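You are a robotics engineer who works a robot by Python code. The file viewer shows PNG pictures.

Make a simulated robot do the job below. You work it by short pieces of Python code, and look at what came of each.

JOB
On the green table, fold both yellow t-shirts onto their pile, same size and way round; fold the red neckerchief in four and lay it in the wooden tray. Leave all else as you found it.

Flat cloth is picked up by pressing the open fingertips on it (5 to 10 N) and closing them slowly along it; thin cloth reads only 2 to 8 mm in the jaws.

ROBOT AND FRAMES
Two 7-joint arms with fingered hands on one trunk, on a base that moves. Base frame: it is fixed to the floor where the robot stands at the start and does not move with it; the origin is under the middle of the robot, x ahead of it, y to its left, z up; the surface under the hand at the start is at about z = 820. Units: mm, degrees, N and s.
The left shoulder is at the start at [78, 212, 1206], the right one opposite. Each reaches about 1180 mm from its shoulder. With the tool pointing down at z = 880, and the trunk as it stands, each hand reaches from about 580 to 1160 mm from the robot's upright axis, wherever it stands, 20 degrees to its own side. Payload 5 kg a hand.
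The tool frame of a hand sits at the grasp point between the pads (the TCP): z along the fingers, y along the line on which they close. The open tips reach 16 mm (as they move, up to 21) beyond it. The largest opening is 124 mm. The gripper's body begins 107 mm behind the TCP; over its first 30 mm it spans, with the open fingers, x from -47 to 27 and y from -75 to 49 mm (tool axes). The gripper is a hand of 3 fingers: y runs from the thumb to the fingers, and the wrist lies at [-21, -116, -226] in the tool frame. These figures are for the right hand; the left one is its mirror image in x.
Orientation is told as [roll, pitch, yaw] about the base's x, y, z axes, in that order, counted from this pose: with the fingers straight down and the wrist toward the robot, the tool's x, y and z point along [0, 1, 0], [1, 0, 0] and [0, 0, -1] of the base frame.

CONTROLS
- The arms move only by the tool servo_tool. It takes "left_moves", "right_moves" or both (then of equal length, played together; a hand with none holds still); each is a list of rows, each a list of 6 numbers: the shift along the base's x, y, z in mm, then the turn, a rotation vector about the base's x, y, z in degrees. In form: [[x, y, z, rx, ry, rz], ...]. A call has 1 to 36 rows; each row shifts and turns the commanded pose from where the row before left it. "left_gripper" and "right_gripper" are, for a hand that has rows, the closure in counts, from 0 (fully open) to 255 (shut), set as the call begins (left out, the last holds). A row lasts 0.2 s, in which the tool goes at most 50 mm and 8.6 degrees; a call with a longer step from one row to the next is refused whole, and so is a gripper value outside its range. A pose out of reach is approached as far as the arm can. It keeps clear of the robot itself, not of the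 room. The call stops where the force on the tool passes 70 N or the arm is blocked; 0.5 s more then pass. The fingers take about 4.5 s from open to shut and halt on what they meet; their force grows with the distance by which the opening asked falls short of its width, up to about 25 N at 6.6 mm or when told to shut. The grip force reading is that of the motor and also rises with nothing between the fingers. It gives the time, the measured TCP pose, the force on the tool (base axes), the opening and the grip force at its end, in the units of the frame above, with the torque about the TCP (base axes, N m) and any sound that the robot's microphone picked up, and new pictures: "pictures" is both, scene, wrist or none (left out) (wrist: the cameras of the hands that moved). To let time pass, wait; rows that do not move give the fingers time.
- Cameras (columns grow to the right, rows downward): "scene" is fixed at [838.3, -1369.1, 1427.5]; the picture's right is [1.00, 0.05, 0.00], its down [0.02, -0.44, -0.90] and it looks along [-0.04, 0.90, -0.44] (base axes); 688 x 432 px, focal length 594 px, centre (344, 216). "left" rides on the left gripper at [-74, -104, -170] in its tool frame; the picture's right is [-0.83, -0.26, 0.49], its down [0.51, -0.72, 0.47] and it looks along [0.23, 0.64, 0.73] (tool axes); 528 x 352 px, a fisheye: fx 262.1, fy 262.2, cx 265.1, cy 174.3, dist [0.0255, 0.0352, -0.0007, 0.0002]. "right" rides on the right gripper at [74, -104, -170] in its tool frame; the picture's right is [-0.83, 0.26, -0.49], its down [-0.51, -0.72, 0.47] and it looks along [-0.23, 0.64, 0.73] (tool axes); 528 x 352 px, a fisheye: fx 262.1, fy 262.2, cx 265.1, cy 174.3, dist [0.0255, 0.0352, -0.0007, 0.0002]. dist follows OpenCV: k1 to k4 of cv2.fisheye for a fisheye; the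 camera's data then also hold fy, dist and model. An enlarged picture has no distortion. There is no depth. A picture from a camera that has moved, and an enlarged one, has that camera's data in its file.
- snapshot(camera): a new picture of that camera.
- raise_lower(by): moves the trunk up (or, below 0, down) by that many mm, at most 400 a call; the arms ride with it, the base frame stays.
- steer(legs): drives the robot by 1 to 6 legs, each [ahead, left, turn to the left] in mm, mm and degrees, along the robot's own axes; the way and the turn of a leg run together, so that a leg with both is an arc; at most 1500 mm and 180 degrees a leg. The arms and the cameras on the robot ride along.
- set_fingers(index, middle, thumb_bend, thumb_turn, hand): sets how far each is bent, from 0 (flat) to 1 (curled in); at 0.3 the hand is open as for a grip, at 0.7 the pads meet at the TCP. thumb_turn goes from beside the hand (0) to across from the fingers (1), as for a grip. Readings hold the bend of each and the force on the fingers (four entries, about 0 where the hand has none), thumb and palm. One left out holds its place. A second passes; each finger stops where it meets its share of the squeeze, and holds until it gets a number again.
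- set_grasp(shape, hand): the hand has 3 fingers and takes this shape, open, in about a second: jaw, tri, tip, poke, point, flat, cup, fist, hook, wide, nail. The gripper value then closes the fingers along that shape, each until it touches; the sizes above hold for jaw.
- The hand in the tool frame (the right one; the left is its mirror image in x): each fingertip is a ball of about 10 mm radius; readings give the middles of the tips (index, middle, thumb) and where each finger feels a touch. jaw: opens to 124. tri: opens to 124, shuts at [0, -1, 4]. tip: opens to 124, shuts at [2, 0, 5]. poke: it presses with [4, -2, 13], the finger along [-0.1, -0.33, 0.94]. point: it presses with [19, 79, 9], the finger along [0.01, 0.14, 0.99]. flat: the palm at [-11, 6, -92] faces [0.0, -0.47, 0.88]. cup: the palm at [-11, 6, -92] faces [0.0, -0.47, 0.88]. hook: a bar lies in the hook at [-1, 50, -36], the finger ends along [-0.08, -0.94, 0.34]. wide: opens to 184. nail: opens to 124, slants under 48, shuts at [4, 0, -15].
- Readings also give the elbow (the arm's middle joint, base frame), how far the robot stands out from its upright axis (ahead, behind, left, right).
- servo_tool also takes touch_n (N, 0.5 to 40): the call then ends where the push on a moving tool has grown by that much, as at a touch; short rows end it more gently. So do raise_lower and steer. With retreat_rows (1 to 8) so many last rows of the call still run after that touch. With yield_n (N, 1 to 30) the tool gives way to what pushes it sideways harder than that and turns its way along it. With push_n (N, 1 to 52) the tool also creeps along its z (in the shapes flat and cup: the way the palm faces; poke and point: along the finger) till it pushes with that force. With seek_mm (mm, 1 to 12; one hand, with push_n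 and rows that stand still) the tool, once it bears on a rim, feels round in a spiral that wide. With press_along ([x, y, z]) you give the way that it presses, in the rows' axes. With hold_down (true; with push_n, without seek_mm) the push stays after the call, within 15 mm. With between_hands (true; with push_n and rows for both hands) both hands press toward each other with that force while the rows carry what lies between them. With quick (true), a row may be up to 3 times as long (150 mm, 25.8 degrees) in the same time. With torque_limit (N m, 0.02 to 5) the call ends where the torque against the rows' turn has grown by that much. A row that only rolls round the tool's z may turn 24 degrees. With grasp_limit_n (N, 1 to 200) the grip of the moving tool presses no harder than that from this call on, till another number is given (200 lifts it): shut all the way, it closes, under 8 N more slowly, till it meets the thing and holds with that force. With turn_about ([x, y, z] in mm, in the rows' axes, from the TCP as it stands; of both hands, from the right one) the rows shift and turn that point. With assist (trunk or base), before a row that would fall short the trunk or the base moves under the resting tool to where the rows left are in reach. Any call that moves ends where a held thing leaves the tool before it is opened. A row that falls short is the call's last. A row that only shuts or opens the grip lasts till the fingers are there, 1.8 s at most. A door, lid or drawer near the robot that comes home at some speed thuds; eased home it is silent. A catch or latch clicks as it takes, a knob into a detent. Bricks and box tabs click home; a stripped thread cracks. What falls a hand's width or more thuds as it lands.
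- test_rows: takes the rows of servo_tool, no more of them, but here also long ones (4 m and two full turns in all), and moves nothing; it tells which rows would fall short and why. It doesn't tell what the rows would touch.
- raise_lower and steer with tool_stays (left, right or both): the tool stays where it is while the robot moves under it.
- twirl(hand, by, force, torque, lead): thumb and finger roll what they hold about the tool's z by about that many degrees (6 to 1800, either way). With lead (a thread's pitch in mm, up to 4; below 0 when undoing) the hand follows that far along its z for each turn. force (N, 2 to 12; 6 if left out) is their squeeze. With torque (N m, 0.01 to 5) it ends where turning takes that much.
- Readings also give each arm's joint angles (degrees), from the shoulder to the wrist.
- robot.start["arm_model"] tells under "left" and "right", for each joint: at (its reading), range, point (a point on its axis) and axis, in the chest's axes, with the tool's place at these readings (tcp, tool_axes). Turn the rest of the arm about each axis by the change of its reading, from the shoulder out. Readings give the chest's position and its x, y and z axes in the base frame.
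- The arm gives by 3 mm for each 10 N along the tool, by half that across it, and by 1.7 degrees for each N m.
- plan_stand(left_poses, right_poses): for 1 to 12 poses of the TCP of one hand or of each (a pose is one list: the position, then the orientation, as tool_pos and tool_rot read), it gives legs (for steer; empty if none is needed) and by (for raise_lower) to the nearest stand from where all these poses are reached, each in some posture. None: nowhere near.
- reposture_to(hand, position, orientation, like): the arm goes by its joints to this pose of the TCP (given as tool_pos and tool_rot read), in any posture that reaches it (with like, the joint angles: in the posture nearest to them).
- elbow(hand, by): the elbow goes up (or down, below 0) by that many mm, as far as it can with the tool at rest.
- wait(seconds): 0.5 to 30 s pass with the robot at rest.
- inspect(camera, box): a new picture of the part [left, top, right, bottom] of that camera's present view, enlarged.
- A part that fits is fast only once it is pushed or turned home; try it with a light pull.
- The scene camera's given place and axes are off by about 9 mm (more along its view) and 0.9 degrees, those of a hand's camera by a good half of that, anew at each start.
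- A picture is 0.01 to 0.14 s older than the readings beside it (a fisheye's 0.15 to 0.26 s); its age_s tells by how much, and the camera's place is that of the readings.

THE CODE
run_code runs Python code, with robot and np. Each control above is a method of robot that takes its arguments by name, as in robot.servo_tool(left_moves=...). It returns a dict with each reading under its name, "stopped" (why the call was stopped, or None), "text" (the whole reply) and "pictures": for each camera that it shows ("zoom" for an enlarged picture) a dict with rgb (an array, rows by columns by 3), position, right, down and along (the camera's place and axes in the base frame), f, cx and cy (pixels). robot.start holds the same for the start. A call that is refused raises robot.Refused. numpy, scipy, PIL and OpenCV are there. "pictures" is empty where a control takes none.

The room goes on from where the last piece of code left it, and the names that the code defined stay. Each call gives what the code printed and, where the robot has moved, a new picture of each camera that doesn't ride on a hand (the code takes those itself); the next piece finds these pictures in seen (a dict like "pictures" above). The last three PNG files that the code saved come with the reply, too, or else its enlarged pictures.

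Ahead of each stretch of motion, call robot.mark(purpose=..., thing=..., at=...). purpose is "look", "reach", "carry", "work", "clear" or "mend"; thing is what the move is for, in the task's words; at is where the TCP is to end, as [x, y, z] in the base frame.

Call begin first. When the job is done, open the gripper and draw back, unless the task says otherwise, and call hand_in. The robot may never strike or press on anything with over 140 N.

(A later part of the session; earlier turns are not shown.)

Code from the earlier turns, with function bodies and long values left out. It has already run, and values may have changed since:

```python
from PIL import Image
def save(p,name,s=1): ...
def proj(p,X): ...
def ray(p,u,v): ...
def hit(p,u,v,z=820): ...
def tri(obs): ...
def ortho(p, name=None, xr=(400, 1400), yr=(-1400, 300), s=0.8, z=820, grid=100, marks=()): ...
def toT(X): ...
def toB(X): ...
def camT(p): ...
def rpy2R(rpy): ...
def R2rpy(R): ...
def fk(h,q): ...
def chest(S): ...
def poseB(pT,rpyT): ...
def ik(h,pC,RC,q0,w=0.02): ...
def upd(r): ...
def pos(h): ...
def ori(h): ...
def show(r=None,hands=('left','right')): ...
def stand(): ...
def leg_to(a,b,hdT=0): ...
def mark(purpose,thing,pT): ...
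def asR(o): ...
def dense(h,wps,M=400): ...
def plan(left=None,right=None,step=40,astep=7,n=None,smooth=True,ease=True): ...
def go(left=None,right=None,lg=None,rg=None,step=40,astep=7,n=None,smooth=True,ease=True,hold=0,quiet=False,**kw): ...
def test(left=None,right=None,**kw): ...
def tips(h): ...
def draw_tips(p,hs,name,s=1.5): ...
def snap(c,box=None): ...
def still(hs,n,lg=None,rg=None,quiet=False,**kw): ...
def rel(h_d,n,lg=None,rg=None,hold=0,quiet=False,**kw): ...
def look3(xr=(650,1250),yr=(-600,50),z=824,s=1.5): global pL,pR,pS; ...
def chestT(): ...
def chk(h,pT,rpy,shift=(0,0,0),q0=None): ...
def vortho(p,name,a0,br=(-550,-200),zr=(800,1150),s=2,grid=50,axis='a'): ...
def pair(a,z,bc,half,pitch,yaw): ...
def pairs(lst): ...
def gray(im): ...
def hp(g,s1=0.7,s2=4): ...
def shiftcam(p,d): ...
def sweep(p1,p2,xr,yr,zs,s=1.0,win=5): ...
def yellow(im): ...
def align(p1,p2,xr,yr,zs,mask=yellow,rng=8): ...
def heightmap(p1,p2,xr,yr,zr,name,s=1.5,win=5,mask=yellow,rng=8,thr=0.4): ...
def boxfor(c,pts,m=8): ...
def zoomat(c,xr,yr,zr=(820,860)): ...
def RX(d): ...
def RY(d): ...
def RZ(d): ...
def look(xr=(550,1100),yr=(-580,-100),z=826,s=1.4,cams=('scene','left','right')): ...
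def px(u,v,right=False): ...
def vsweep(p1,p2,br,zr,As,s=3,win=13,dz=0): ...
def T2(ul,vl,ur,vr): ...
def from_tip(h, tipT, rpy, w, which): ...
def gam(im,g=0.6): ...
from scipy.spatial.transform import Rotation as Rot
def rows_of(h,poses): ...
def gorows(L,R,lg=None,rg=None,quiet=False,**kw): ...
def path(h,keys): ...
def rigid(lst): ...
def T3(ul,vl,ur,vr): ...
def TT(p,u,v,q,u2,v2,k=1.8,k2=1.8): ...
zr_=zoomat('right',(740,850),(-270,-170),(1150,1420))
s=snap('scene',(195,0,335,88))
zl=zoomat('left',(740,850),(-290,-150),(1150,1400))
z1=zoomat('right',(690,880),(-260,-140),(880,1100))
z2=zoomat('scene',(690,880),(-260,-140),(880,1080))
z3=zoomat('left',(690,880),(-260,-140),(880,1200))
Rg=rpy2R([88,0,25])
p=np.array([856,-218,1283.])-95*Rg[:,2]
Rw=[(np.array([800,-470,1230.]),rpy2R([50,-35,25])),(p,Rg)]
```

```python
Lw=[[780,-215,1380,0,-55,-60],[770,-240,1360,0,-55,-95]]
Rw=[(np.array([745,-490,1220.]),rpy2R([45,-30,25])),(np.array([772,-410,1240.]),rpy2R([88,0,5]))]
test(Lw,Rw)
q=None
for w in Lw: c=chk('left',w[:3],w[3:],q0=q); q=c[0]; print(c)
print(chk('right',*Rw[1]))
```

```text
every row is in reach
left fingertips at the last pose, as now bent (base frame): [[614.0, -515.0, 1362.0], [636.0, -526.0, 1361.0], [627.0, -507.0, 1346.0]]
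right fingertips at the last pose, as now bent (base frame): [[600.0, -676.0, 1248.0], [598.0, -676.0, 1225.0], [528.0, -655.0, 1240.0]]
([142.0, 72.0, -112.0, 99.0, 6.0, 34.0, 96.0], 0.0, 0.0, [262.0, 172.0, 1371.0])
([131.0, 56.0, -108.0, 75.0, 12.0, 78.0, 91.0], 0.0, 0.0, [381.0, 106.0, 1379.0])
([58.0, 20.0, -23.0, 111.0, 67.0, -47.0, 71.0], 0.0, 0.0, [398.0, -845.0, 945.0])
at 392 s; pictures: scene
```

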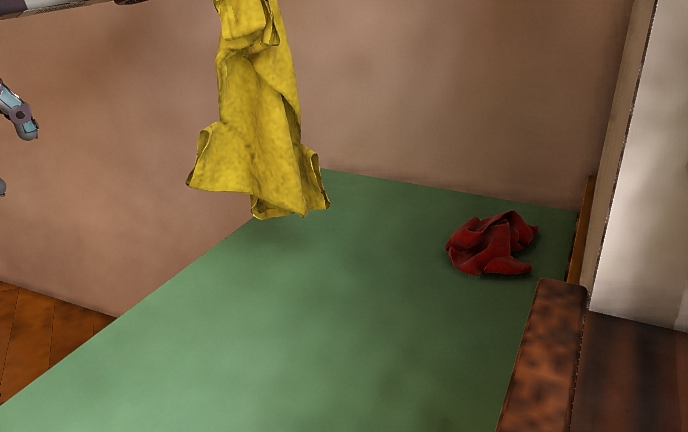

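```python
mark('reach','yellow t-shirt',(772,-410,1240))
go(Lw,Rw,rg=195,step=30,astep=6,hold=3)
zr_=zoomat('right',(710,820),(-340,-220),(1190,1340)); save(zr_,'a.png',1.8)
s=zoomat('scene',(710,830),(-340,-240),(1180,1330)); save(s,'b.png',1.8)
z2=zoomat('scene',(680,860),(-340,-140),(850,1100)); save(z2,'c.png',1.2)
```

```text
t 397.1 stopped: None
  left [ 769.6 -240.9 1359.7] [ -0.1 -55.4 -95.3] F [-1.4 -0.6 -1.6] w 0.0 gf 16.1 ff [0.0, 0.1, 0.0, 0.1, 0.0, 0.0] q [ 90.  47. -35.  75. 150. -82. -60.] el [ 426.   63. 1185.]
  right [ 771.6 -410.3 1239.5] [88.   0.2  5.2] F [ 0.4 -0.8 -0.1] w 28.1 gf 0.1 ff [0.1, 0.1, 0.0, 0.0, 0.0, 0.0] q [ 60.  23. -26. 111.  67. -45.  73.] el [ 403. -864.  955.]
at 399 s; pictures: scene, a.png, b.png, c.png
```

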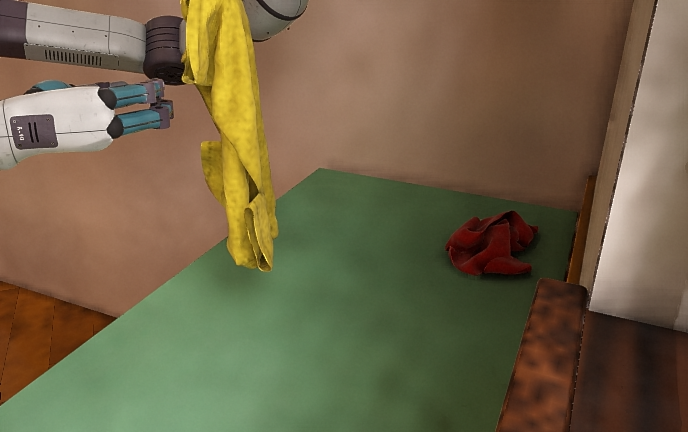

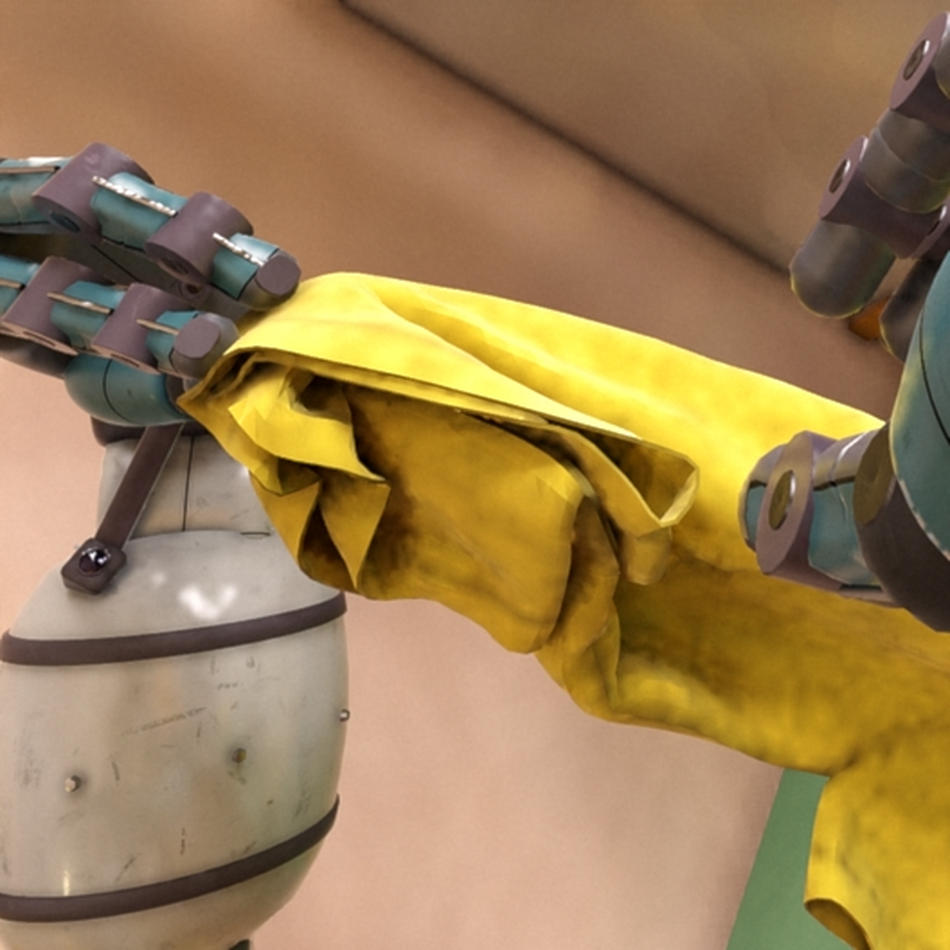

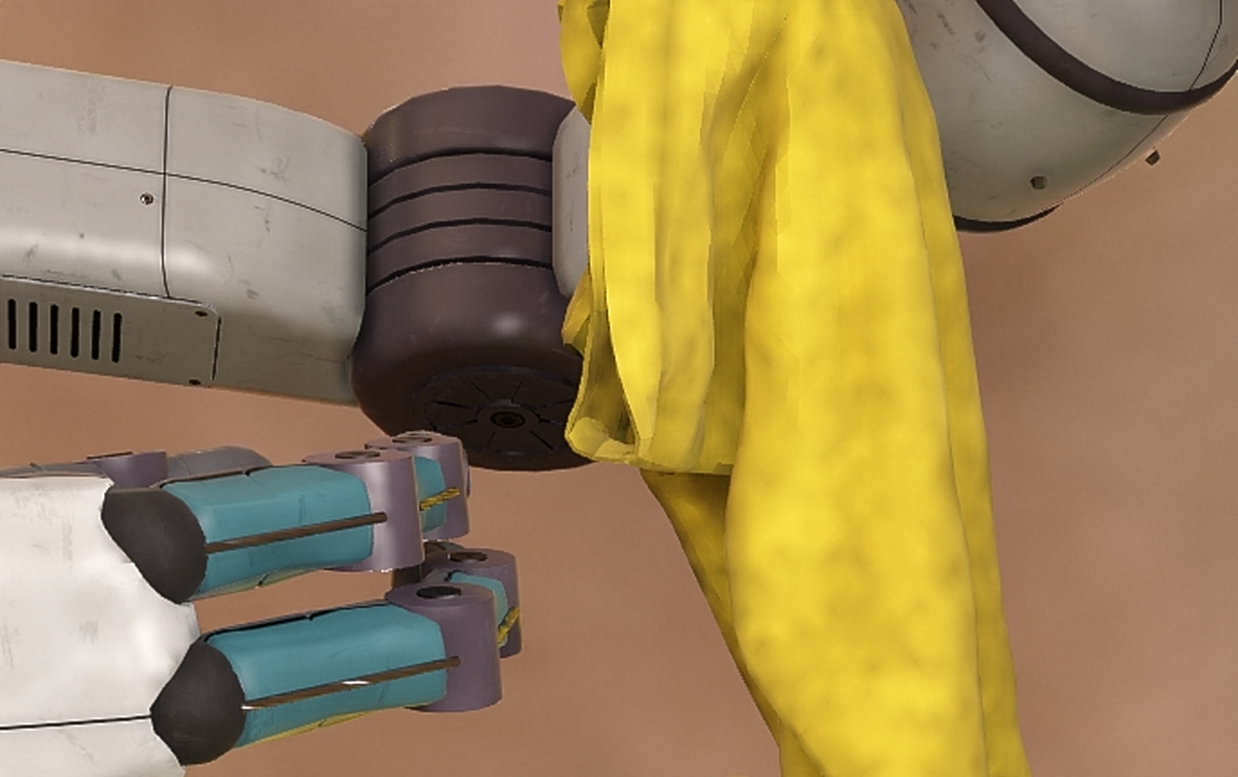

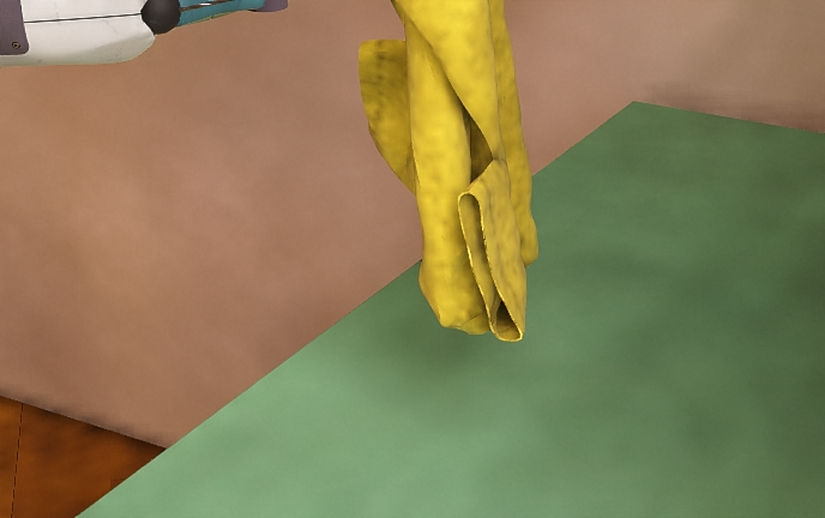

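```python
print('loop far',TT(zr_,697,468,s,638,460),'loop near',TT(zr_,662,527,s,567,435),'edge up',TT(zr_,560,422,s,607,300))
for b in (-310,-300,-290,-280): 
    d=(np.array([580,495])/1.8-[zr_['cx'],zr_['cy']])/zr_['f']; ray=zr_['along']+d[0]*zr_['right']+d[1]*zr_['down']; print('A2',(zr_['position']+ray*(b-zr_['position'][1])/ray[1]).round())
print('seam',TT(zr_,680,555,s,700,470), tips('right').round())
```

```text
loop far (array([ 777., -307., 1230.]), [3.0, 3.0]) loop near (array([ 758., -309., 1234.]), [3.7, 3.7]) edge up (array([ 771., -304., 1269.]), [2.4, 2.4])
A2 [ 756. -310. 1254.]
A2 [ 758. -300. 1252.]
A2 [ 761. -290. 1250.]
A2 [ 764. -280. 1248.]
Traceback (most recent call last):
  File "code125", line 4, in <module>
    print('seam',TT(zr_,680,555,s,700,470), tips('right').round())
                 ~~^^^^^^^^^^^^^^^^^^^^^^^
  File "code116", line 2, in TT
    X,e=tri([(p,u/k,v/k),(q,u2/k2,v2/k2)]); return X.round(),e
        ~~~^^^^^^^^^^^^^^^^^^^^^^^^^^^^^^^
  File "code2", line 33, in tri
    d=ray(p,u,v); M=np.eye(3)-np.outer(d,d); A+=M; b+=M@np.asarray(p['position'])
TypeError: 'numpy.ndarray' object is not callable
at 399 s; pictures: none, as the robot has not moved
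```

```python
import linecache,re
src=''.join(linecache.getlines('code2'))
m=re.search(r'^def ray\(.*?(?=^def |\Z)',src,re.S|re.M); print(m.group(0)); exec(m.group(0))
print('seam',TT(zr_,680,555,s,700,470), tips('right').round())
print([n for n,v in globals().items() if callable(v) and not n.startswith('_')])
```

```text
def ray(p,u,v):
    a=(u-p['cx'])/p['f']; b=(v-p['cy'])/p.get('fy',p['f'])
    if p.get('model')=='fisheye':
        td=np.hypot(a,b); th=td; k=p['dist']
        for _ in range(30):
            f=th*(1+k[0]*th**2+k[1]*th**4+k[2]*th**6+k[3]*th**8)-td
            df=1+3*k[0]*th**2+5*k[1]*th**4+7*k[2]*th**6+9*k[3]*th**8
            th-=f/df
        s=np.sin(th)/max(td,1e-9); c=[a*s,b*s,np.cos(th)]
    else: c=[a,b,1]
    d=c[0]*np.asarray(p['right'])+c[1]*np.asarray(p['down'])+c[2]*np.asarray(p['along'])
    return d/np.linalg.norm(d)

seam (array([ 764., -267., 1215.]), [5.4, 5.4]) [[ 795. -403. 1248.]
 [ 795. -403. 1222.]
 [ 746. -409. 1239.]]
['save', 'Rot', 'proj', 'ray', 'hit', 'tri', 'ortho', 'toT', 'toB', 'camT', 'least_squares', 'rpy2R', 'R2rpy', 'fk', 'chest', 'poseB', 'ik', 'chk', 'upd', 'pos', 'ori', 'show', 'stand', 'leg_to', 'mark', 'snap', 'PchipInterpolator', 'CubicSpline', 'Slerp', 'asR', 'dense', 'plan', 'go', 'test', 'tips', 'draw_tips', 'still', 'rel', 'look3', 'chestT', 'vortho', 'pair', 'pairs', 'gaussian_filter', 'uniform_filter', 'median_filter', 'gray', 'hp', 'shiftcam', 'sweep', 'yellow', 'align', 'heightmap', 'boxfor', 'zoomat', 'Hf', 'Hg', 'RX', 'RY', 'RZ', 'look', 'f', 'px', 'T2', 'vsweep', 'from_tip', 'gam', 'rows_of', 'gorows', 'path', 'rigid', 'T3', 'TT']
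at 399 s; pictures: none, as the robot has not moved
```

```python
mark('reach','yellow t-shirt',(767,-299,1241))
Rg=rpy2R([90,0,5])
go(None,[(np.array([769,-340,1241.]),Rg),(np.array([767,-299,1241.]),Rg)],rg=180,step=16)
zr_=zoomat('right',(730,800),(-330,-260),(1210,1290)); s=zoomat('scene',(720,820),(-330,-260),(1200,1290))
Image.fromarray(np.hstack([zr_['rgb'][48:480],s['rgb']])).resize((1520,540)).save('a.png')
```

```text
t 401.0 stopped: None
  right [ 767.9 -299.1 1240.5] [90.1  0.2  4.5] F [ 0.5 -1.1  0. ] w 35.6 gf 0.0 ff [0.0, 0.0, 0.0, 0.1, 0.0, 0.0] q [ 61.  13. -32. 109.  53. -42.  81.] el [ 424. -781.  946.]
at 401 s; pictures: scene, a.png
```

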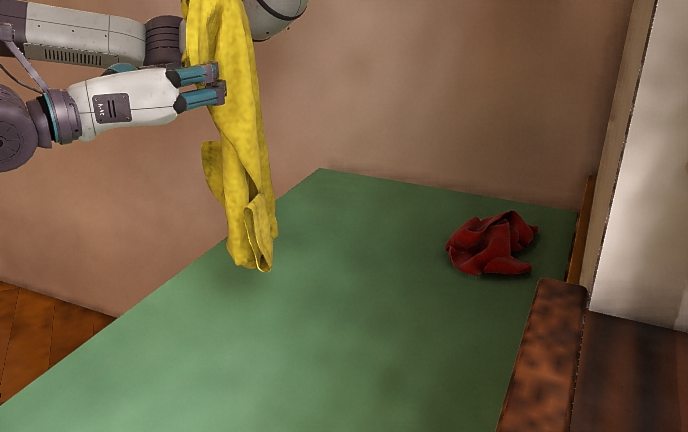

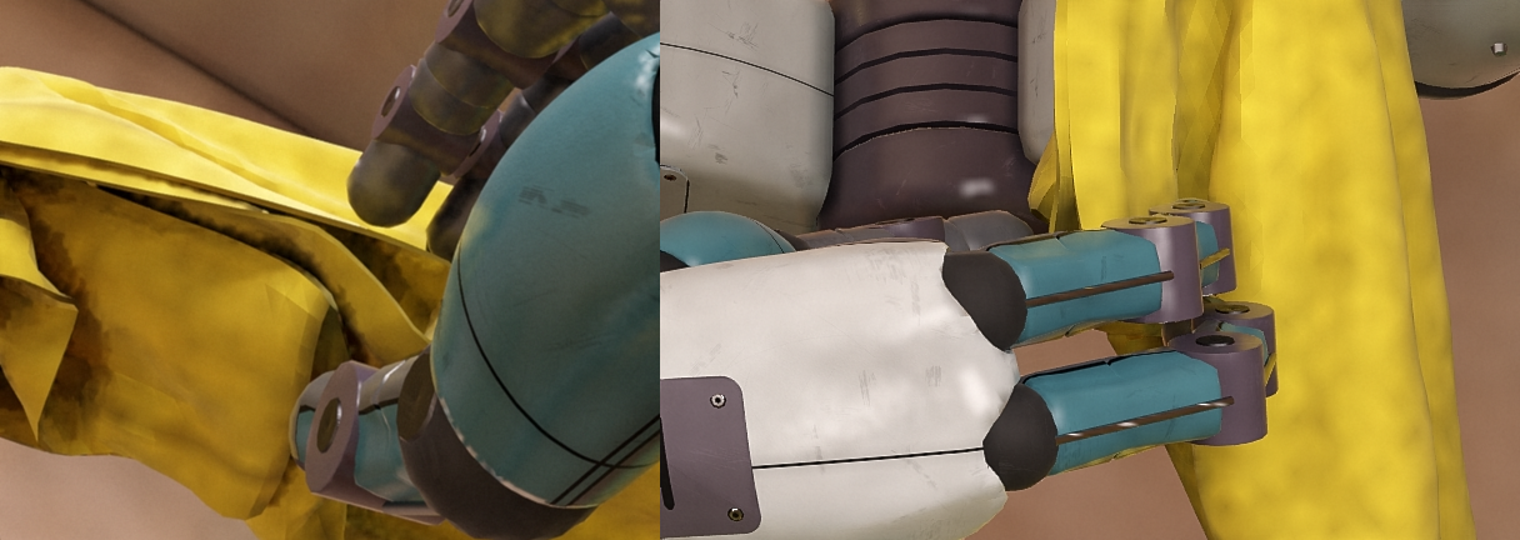

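```python
rel({'right':[1,2,1]},2,rg=255,hold=7,grasp_limit_n=20)
zr_=zoomat('right',(730,800),(-330,-260),(1210,1290)); save(zr_,'a.png',1.3)
mark('work','yellow t-shirt',(775,-365,1290))
go(None,[(np.array([772,-335,1258.]),rpy2R([80,0,5])),(np.array([775,-365,1295.]),rpy2R([62,0,5]))],step=18)
zr_=zoomat('right',(710,820),(-380,-220),(1190,1370)); save(zr_,'b.png',1.6)
s=zoomat('scene',(700,830),(-400,-220),(1150,1330)); save(s,'c.png',1.5)
```

```text
t 403.6 stopped: None
  right [ 768.7 -297.2 1241.6] [90.1  0.2  4.5] F [ 0.4 -1.  -0.2] w 0.0 gf 19.1 ff [0.1, 0.1, 0.0, 0.0, 0.0, 0.0] q [ 62.  12. -32. 109.  52. -43.  81.] el [ 426. -778.  946.]
t 406.9 stopped: None
  right [ 775.2 -364.5 1295.2] [62.  -0.1  5.1] F [0.4 0.3 0. ] w 0.0 gf 20.1 ff [0.0, 0.0, 0.0, 0.0, 0.1, 0.0] q [ 80.  22. -35. 109.  59. -68.  79.] el [ 503. -855. 1079.]
at 409 s; pictures: scene, a.png, b.png, c.png
```

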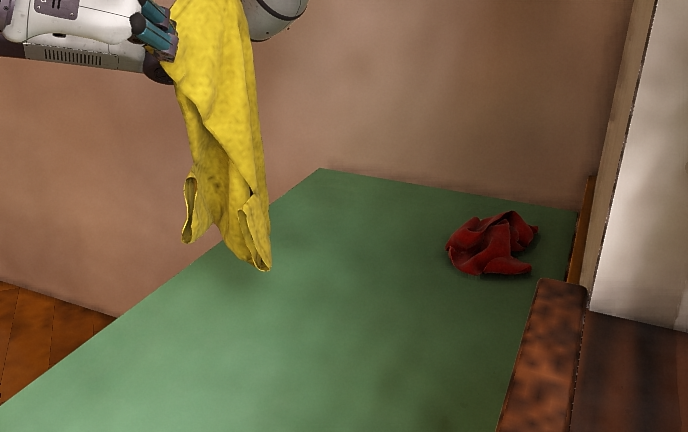

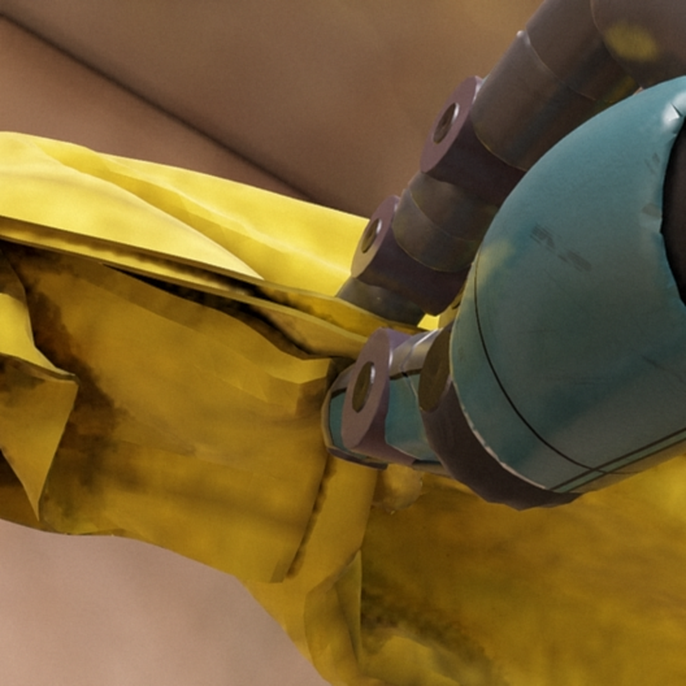

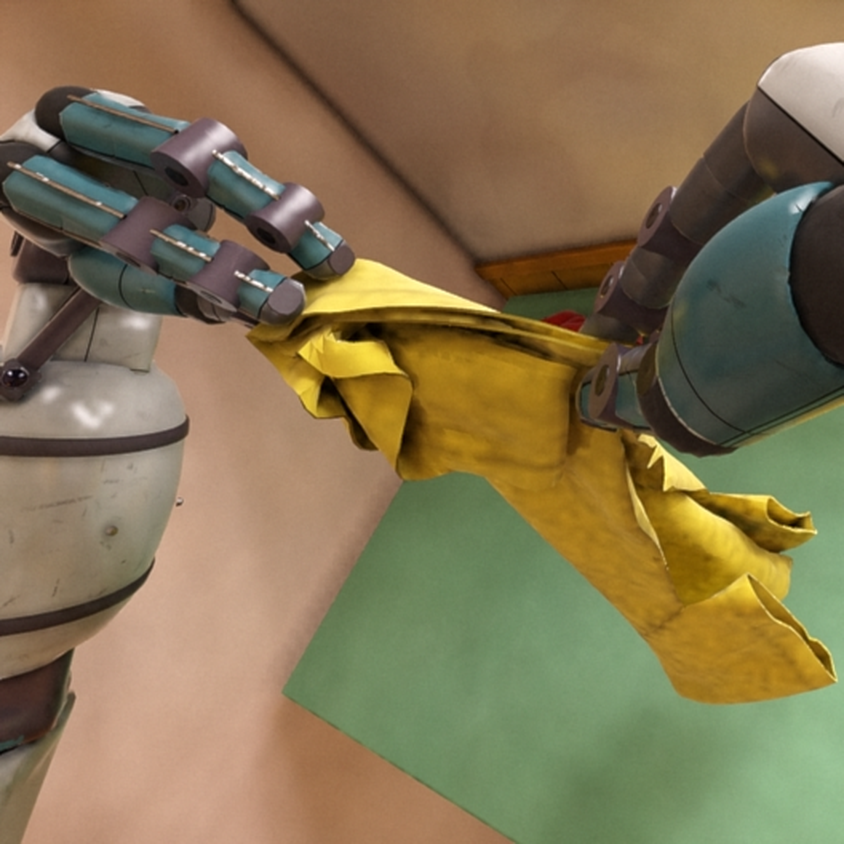

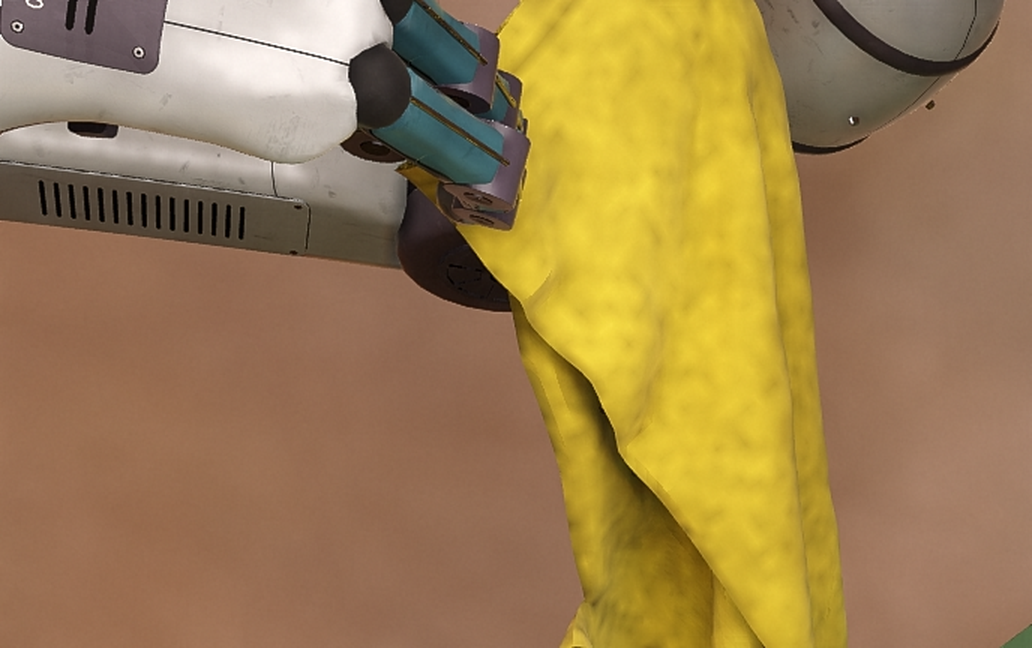

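```python
z1=zoomat('right',(740,800),(-380,-290),(1260,1320)); save(z1,'a.png',1.6)
z2=zoomat('left',(720,800),(-400,-230),(1200,1350)); save(z2,'b.png',1.6); print(z2['position'],z1['position'])
```

```text
[ 714.6753429   -36.77137412 1372.882     ] [ 680.10213785 -492.88139856 1433.29694   ]
at 409 s; pictures: a.png, b.png
```

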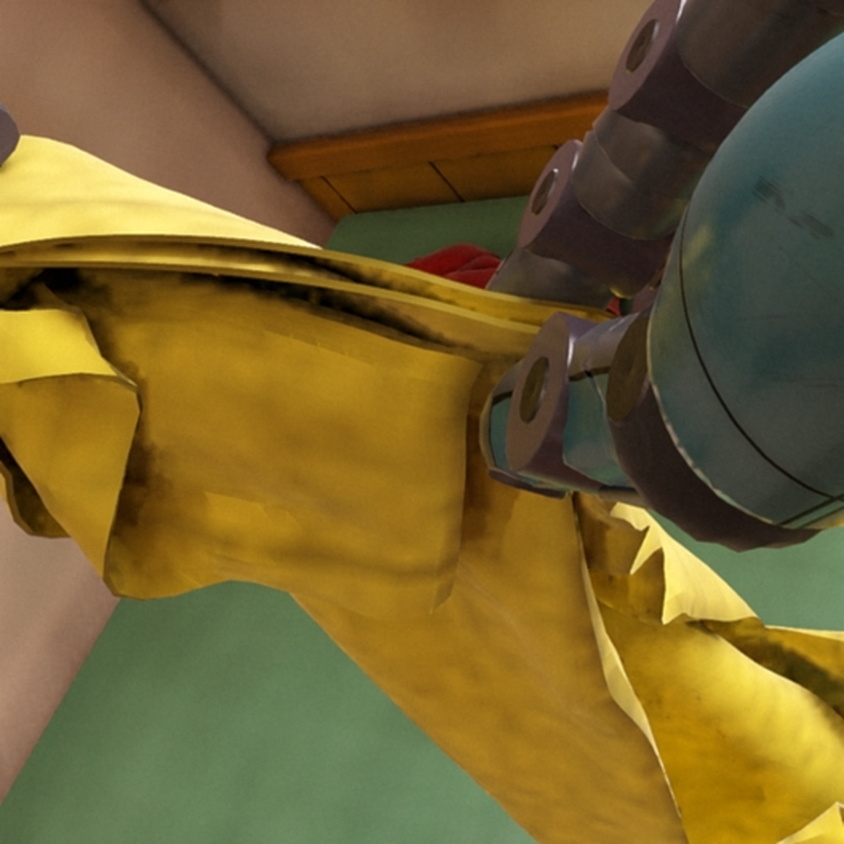

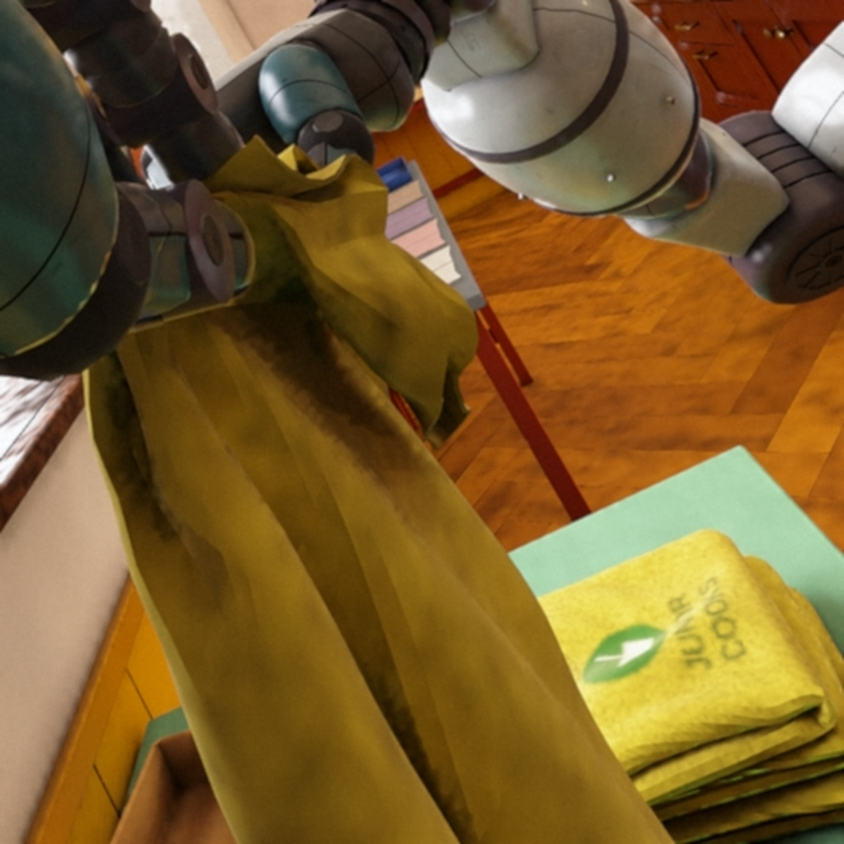

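```python
mark('work','yellow t-shirt',(790,-420,1460))
Lw=[[775,-250,1400,0,-55,-92]]; Rw=[(np.array([782,-383,1385.]),rpy2R([42,-15,8]))]
Lw2=[[770,-215,1385,0,-55,-88],[735,-130,1290,0,-52,-65],[680,-110,1180,0,-50,-50]]
Rw2=[(np.array([785,-395,1410.]),rpy2R([35,-22,8])),(np.array([790,-415,1445.]),rpy2R([25,-35,10])),(np.array([790,-420,1460.]),rpy2R([20,-42,10]))]
test(Lw+Lw2,Rw+Rw2)
go(Lw,Rw,step=25)
still(['left'],4,lg=170,quiet=True)
go(Lw2,Rw2,step=32,hold=3)
s=snap('scene',(60,0,400,330)); save(s,'a.png',1.9)
pr=snap('right'); pl=snap('left')
Image.fromarray(np.hstack([pl['rgb'],pr['rgb']])).resize((1584,528),Image.BICUBIC).save('b.png')
```

```text
every row is in reach
left fingertips at the last pose, as now bent (base frame): [[584.0, -367.0, 1181.0], [608.0, -358.0, 1180.0], [586.0, -350.0, 1167.0]]
right fingertips at the last pose, as now bent (base frame): [[586.0, -678.0, 1465.0], [581.0, -700.0, 1455.0], [572.0, -683.0, 1451.0]]
t 410.6 stopped: None
  left [ 775.1 -249.6 1399.9] [  0.1 -54.8 -91.9] F [-1.3 -2.1 -1.3] w 0.0 gf 16.0 ff [0.0, 0.0, 0.0, 0.1, 0.0, 0.0] q [ 90.  43. -28.  76. 142. -81. -52.] el [ 443.   45. 1183.]
  right [ 781.3 -383.2 1384.8] [ 41.8 -15.    8.3] F [ 0.6  1.1 -0.4] w 0.0 gf 19.8 ff [0.0, 0.0, 0.0, 0.0, 0.0, 0.0] q [ 96.  23. -40. 107.  57. -76.  67.] el [ 542. -862. 1190.]
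t 415.9 stopped: None
  left [ 679.6 -110.1 1179.7] [ -0.4 -49.9 -50. ] F [-1.5 -0.4 -1.1] w 42.5 gf 0.0 ff [0.1, 0.0, 0.0, 0.1, 0.1, 0.0] q [ 17.  68.  15. 112. 136. -40. -59.] el [ 118.  175. 1121.]
  right [ 791.  -419.6 1459.8] [ 20.1 -41.8  10.1] F [ 0.5 -0.4 -0.3] w 0.0 gf 19.9 ff [0.0, 0.0, 0.0, 0.0, 0.0, 0.0] q [104.  27. -46. 114.  36. -75.  60.] el [ 540. -889. 1249.]
at 417 s; pictures: scene, a.png, b.png
```

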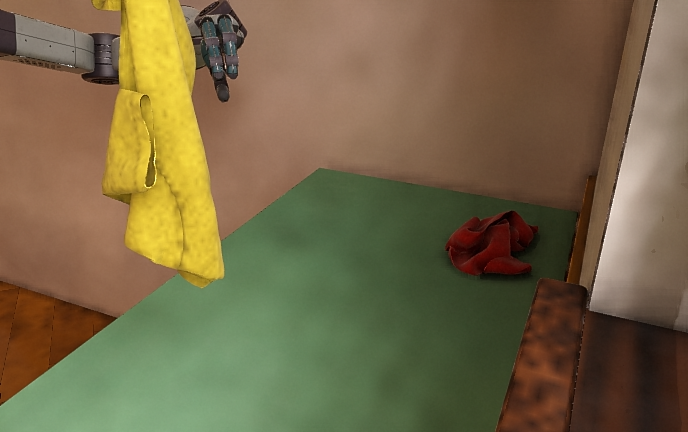

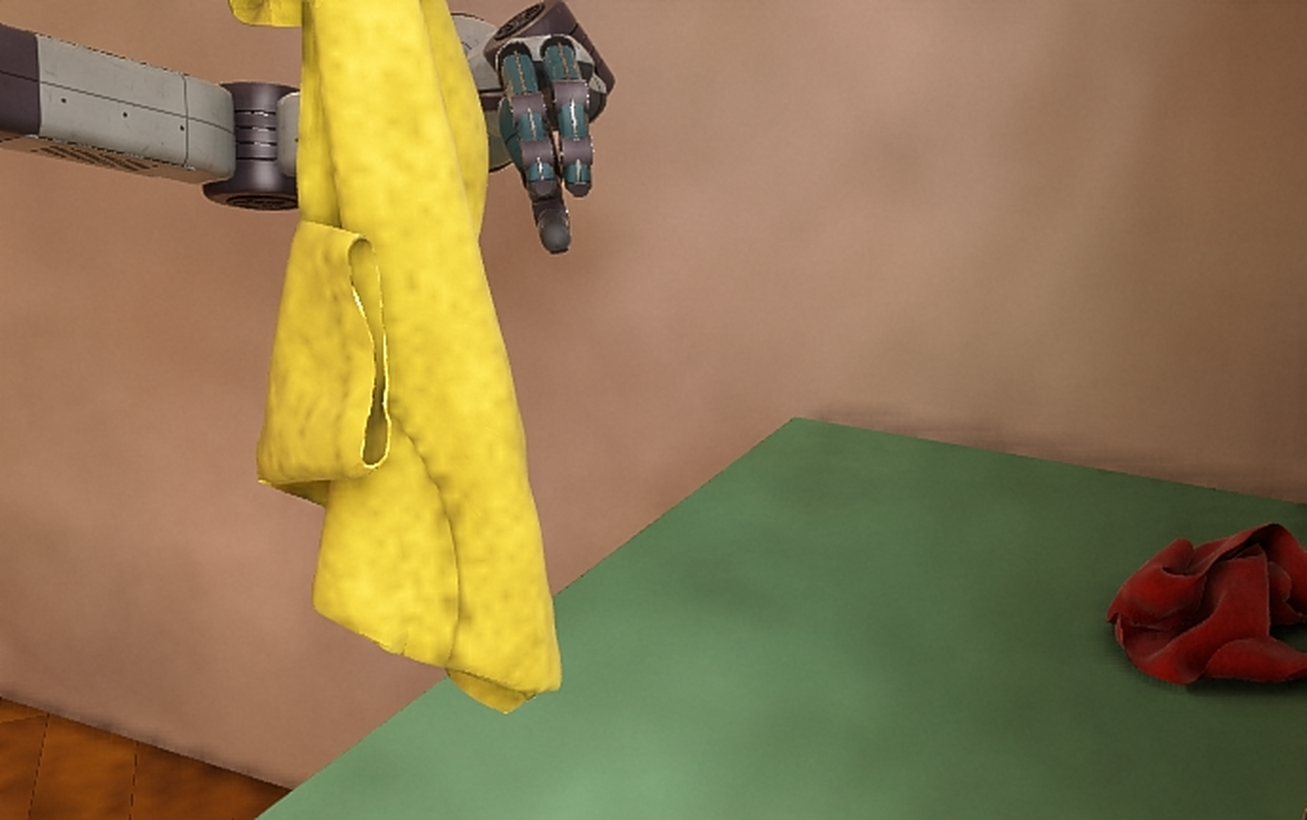

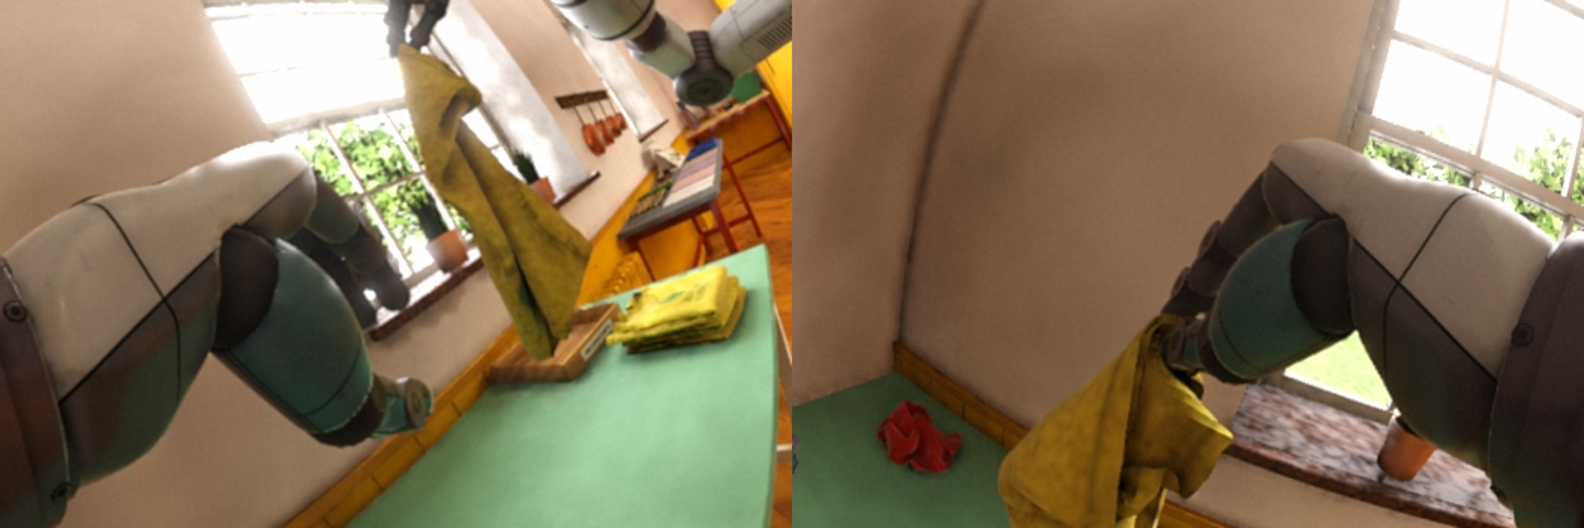

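```python
z1=zoomat('left',(730,850),(-470,-370),(1220,1470)); Image.fromarray(gam(z1['rgb'],0.7)).resize((950,950),Image.BICUBIC).save('a.png')
z2=zoomat('right',(730,830),(-450,-350),(1280,1470)); Image.fromarray(gam(z2['rgb'],0.7)).resize((950,950),Image.BICUBIC).save('b.png')
z3=zoomat('left',(730,850),(-470,-370),(930,1250)); Image.fromarray(gam(z3['rgb'],0.7)).resize((800,800),Image.BICUBIC).save('c.png')
print(z1['position'],z2['position'])
```

```text
[ 496.59402338   -5.64656574 1212.50272   ] [ 591.74358239 -451.38585014 1527.06694   ]
at 417 s; pictures: a.png, b.png, c.png
```

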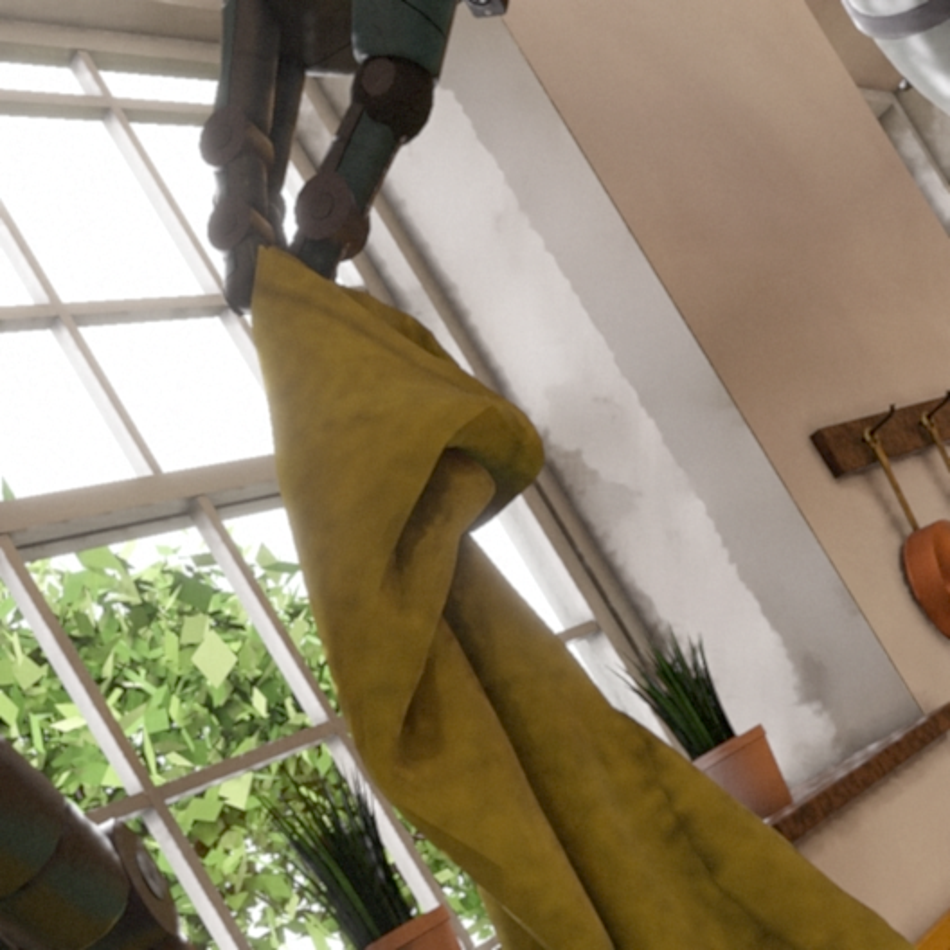

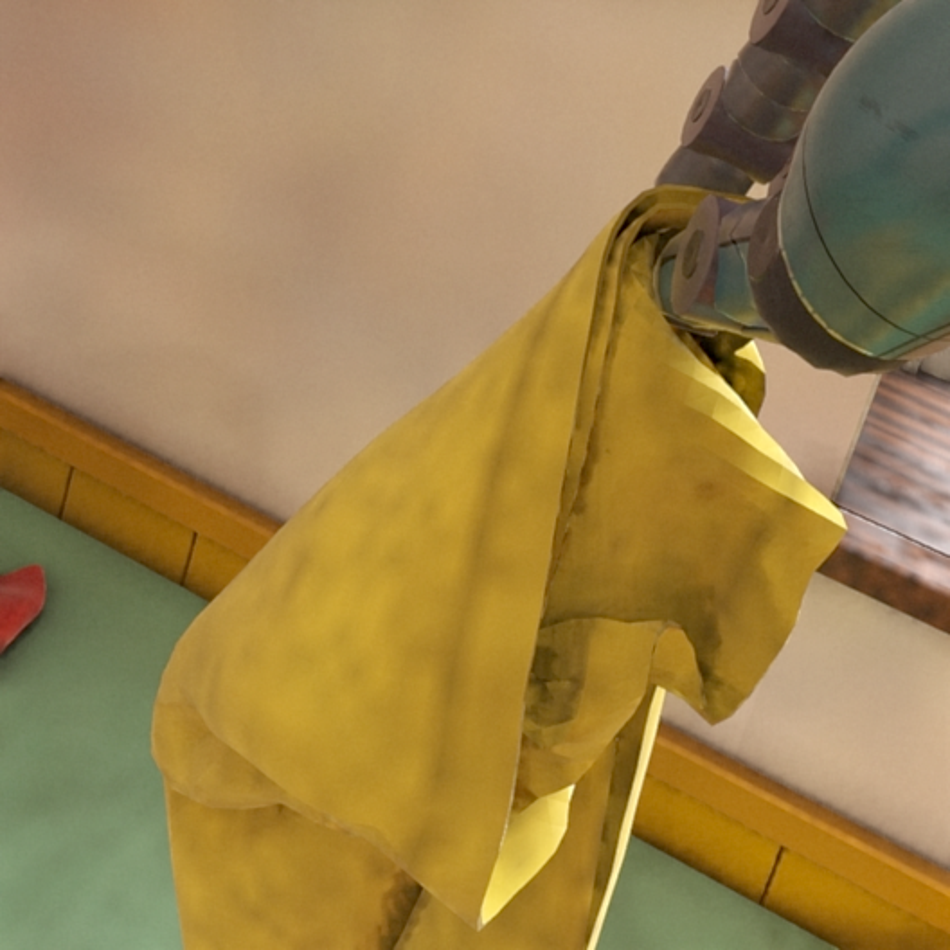

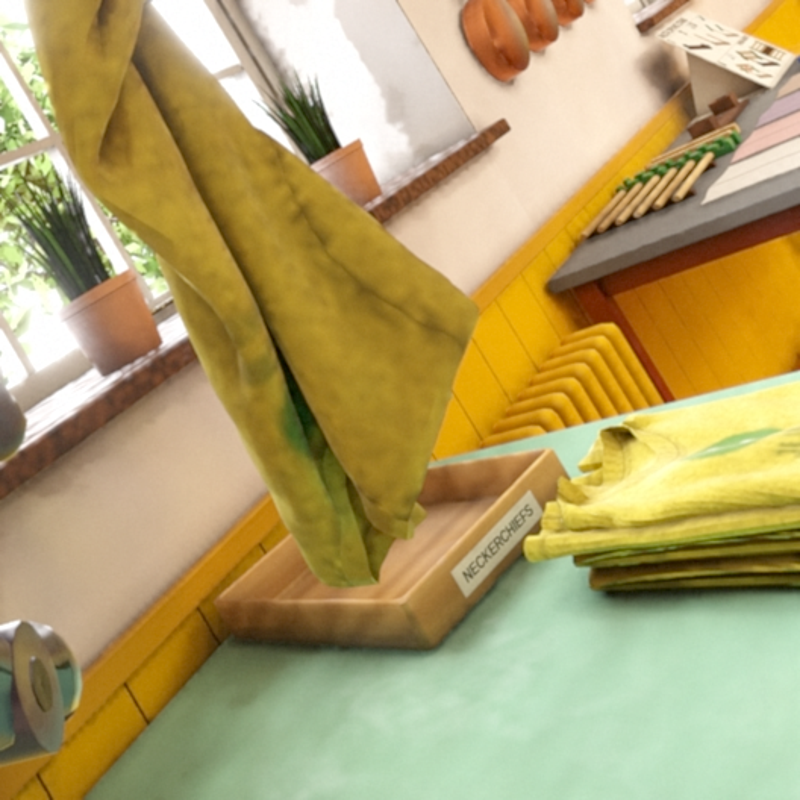

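```python
s=snap('scene',(60,0,400,330))
zs=zoomat('scene',(720,830),(-470,-400),(1130,1340)); save(zs,'a.png',1.6)
kk=800/528; k2=950/528
print('shoulder',TT(z3,478,305,s,258,480,kk,1.9),'armpit',TT(z3,255,128,s,300,222,kk,1.9))
print('hem low',TT(z1,540,465,z2,485,925,k2,k2))
# side seam: left-cam silhouette against right-cam bright edge
for (u,v) in ((480,550),(520,600),(560,645),(610,700)):
    best=min([(TT(z1,u,v,z2,660-70*t_,690+260*t_,k2,k2)[1][0],t_) for t_ in np.linspace(-0.6,1.6,45)])
    print((u,v),best,TT(z1,u,v,z2,660-70*best[1],690+260*best[1],k2,k2))
    best=min([(TT(z1,u,v,s,301,y_,k2,1.9)[1][0],y_) for y_ in range(20,230,5)])
    print('   scene',best,TT(z1,u,v,s,301,best[1],k2,1.9))
z4=zoomat('right',(720,830),(-470,-380),(1100,1400)); Image.fromarray(gam(z4['rgb'],0.7)).resize((950,950),Image.BICUBIC).save('b.png')
```

```text
shoulder (array([ 722., -444., 1116.]), [0.5, 0.5]) armpit (array([ 764., -426., 1250.]), [2.0, 2.0])
hem low (array([ 742., -427., 1337.]), [1.7, 1.7])
(480, 550) (0.2, np.float64(0.4)) (array([ 789., -441., 1332.]), [0.2, 0.2])
   scene (0.5, 55) (array([ 780., -426., 1329.]), [0.5, 0.5])
(520, 600) (0.0, np.float64(0.8000000000000002)) (array([ 787., -443., 1307.]), [0.0, 0.0])
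   scene (0.5, 115) (array([ 779., -431., 1304.]), [0.5, 0.5])
(560, 645) (0.1, np.float64(1.2000000000000002)) (array([ 783., -444., 1283.]), [0.1, 0.1])
   scene (0.3, 165) (array([ 776., -433., 1281.]), [0.3, 0.3])
(610, 700) (2.0, np.float64(1.6)) (array([ 781., -447., 1255.]), [2.0, 2.0])
   scene (0.3, 225) (array([ 770., -434., 1253.]), [0.3, 0.3])
at 417 s; pictures: a.png, b.png
```

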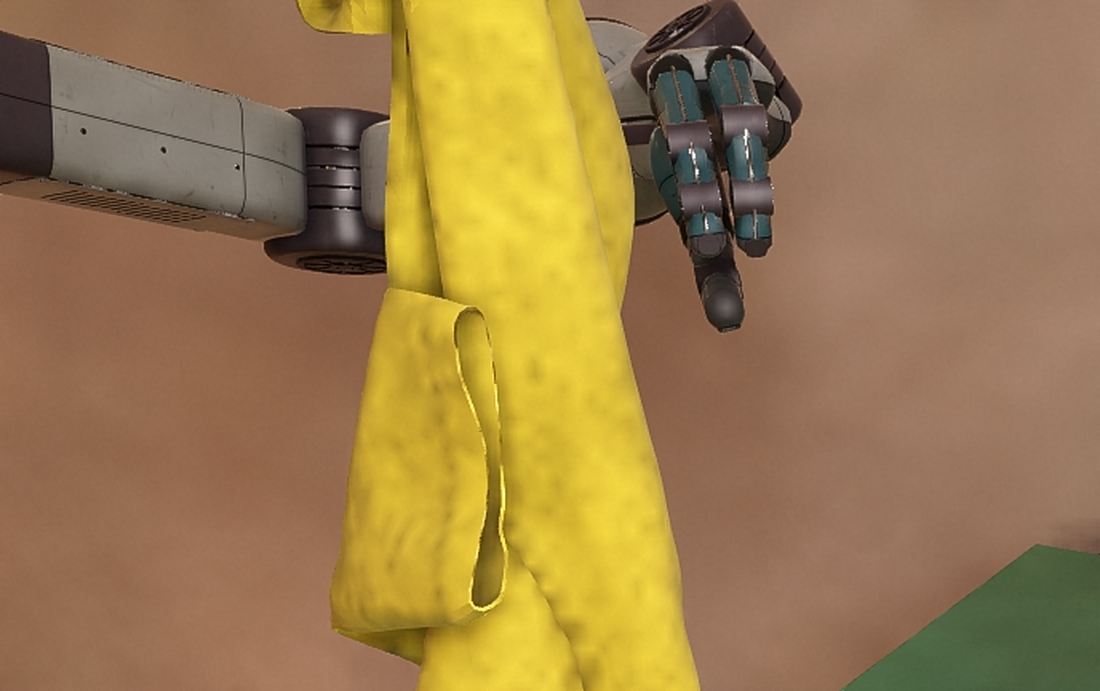

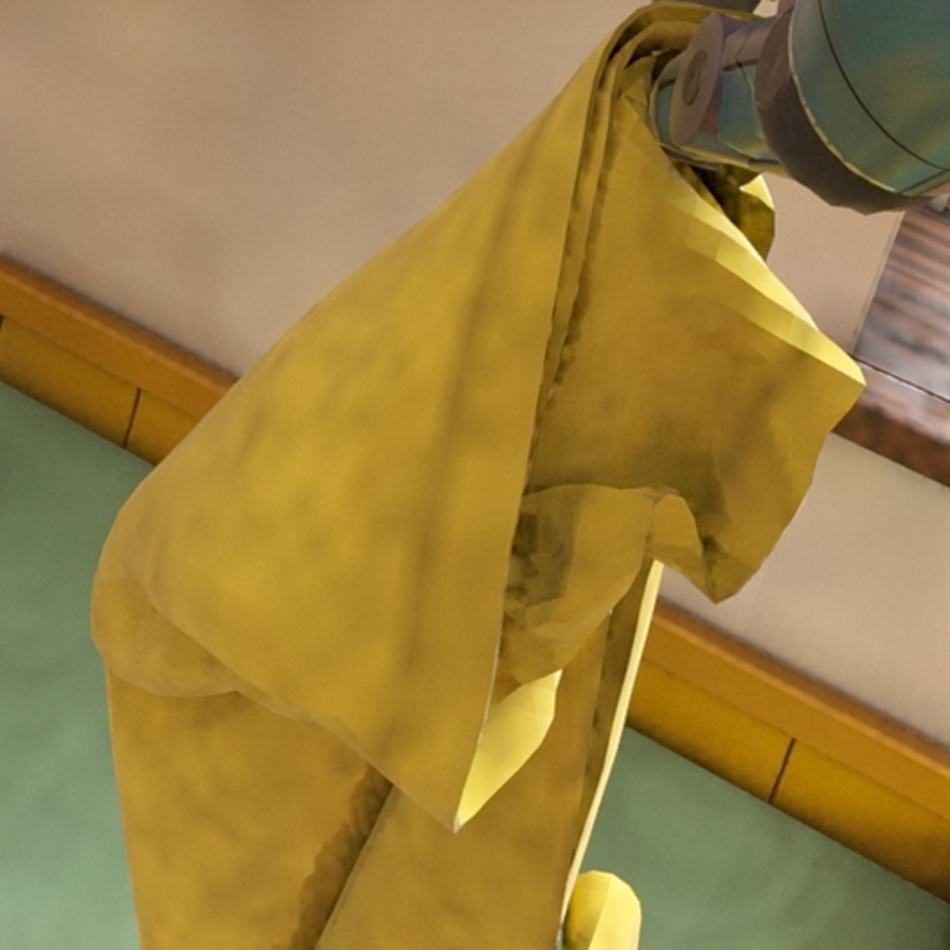

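```python
mark('mend','yellow t-shirt',(753,-441,1150))
Rg=rpy2R([-90,0,78])
Lw=[(np.array([655,-290,1165.]),Rot.from_matrix(np.array([asR(ori('left')),Rg])).mean().as_matrix()),(np.array([668,-420,1150.]),Rg)]
test(Lw+[(np.array([753,-441,1150.]),Rg),(np.array([753,-441,1080.]),Rg)],None)
go(Lw,None,lg=125,step=35)
z1=zoomat('left',(700,800),(-480,-380),(1080,1250)); Image.fromarray(gam(z1['rgb'],0.7)).resize((850,850),Image.BICUBIC).save('a.png')
zs=zoomat('scene',(660,830),(-470,-400),(1080,1280)); save(zs,'b.png',1.6)
```

```text
every row is in reach
left fingertips at the last pose, as now bent (base frame): [[554.0, -669.0, 1088.0], [554.0, -669.0, 1065.0], [518.0, -719.0, 1081.0]]
t 421.7 stopped: None
  left [ 668.1 -420.9 1150.6] [-89.6   0.   78. ] F [-0.6  0.2 -1.4] w 61.7 gf 0.0 ff [0.1, 0.0, 0.0, 0.0, 0.1, 0.1] q [ 34.   8. -41. 135. 118.  83. -48.] el [ 224. -230.  829.]
at 422 s; pictures: scene, a.png, b.png
```

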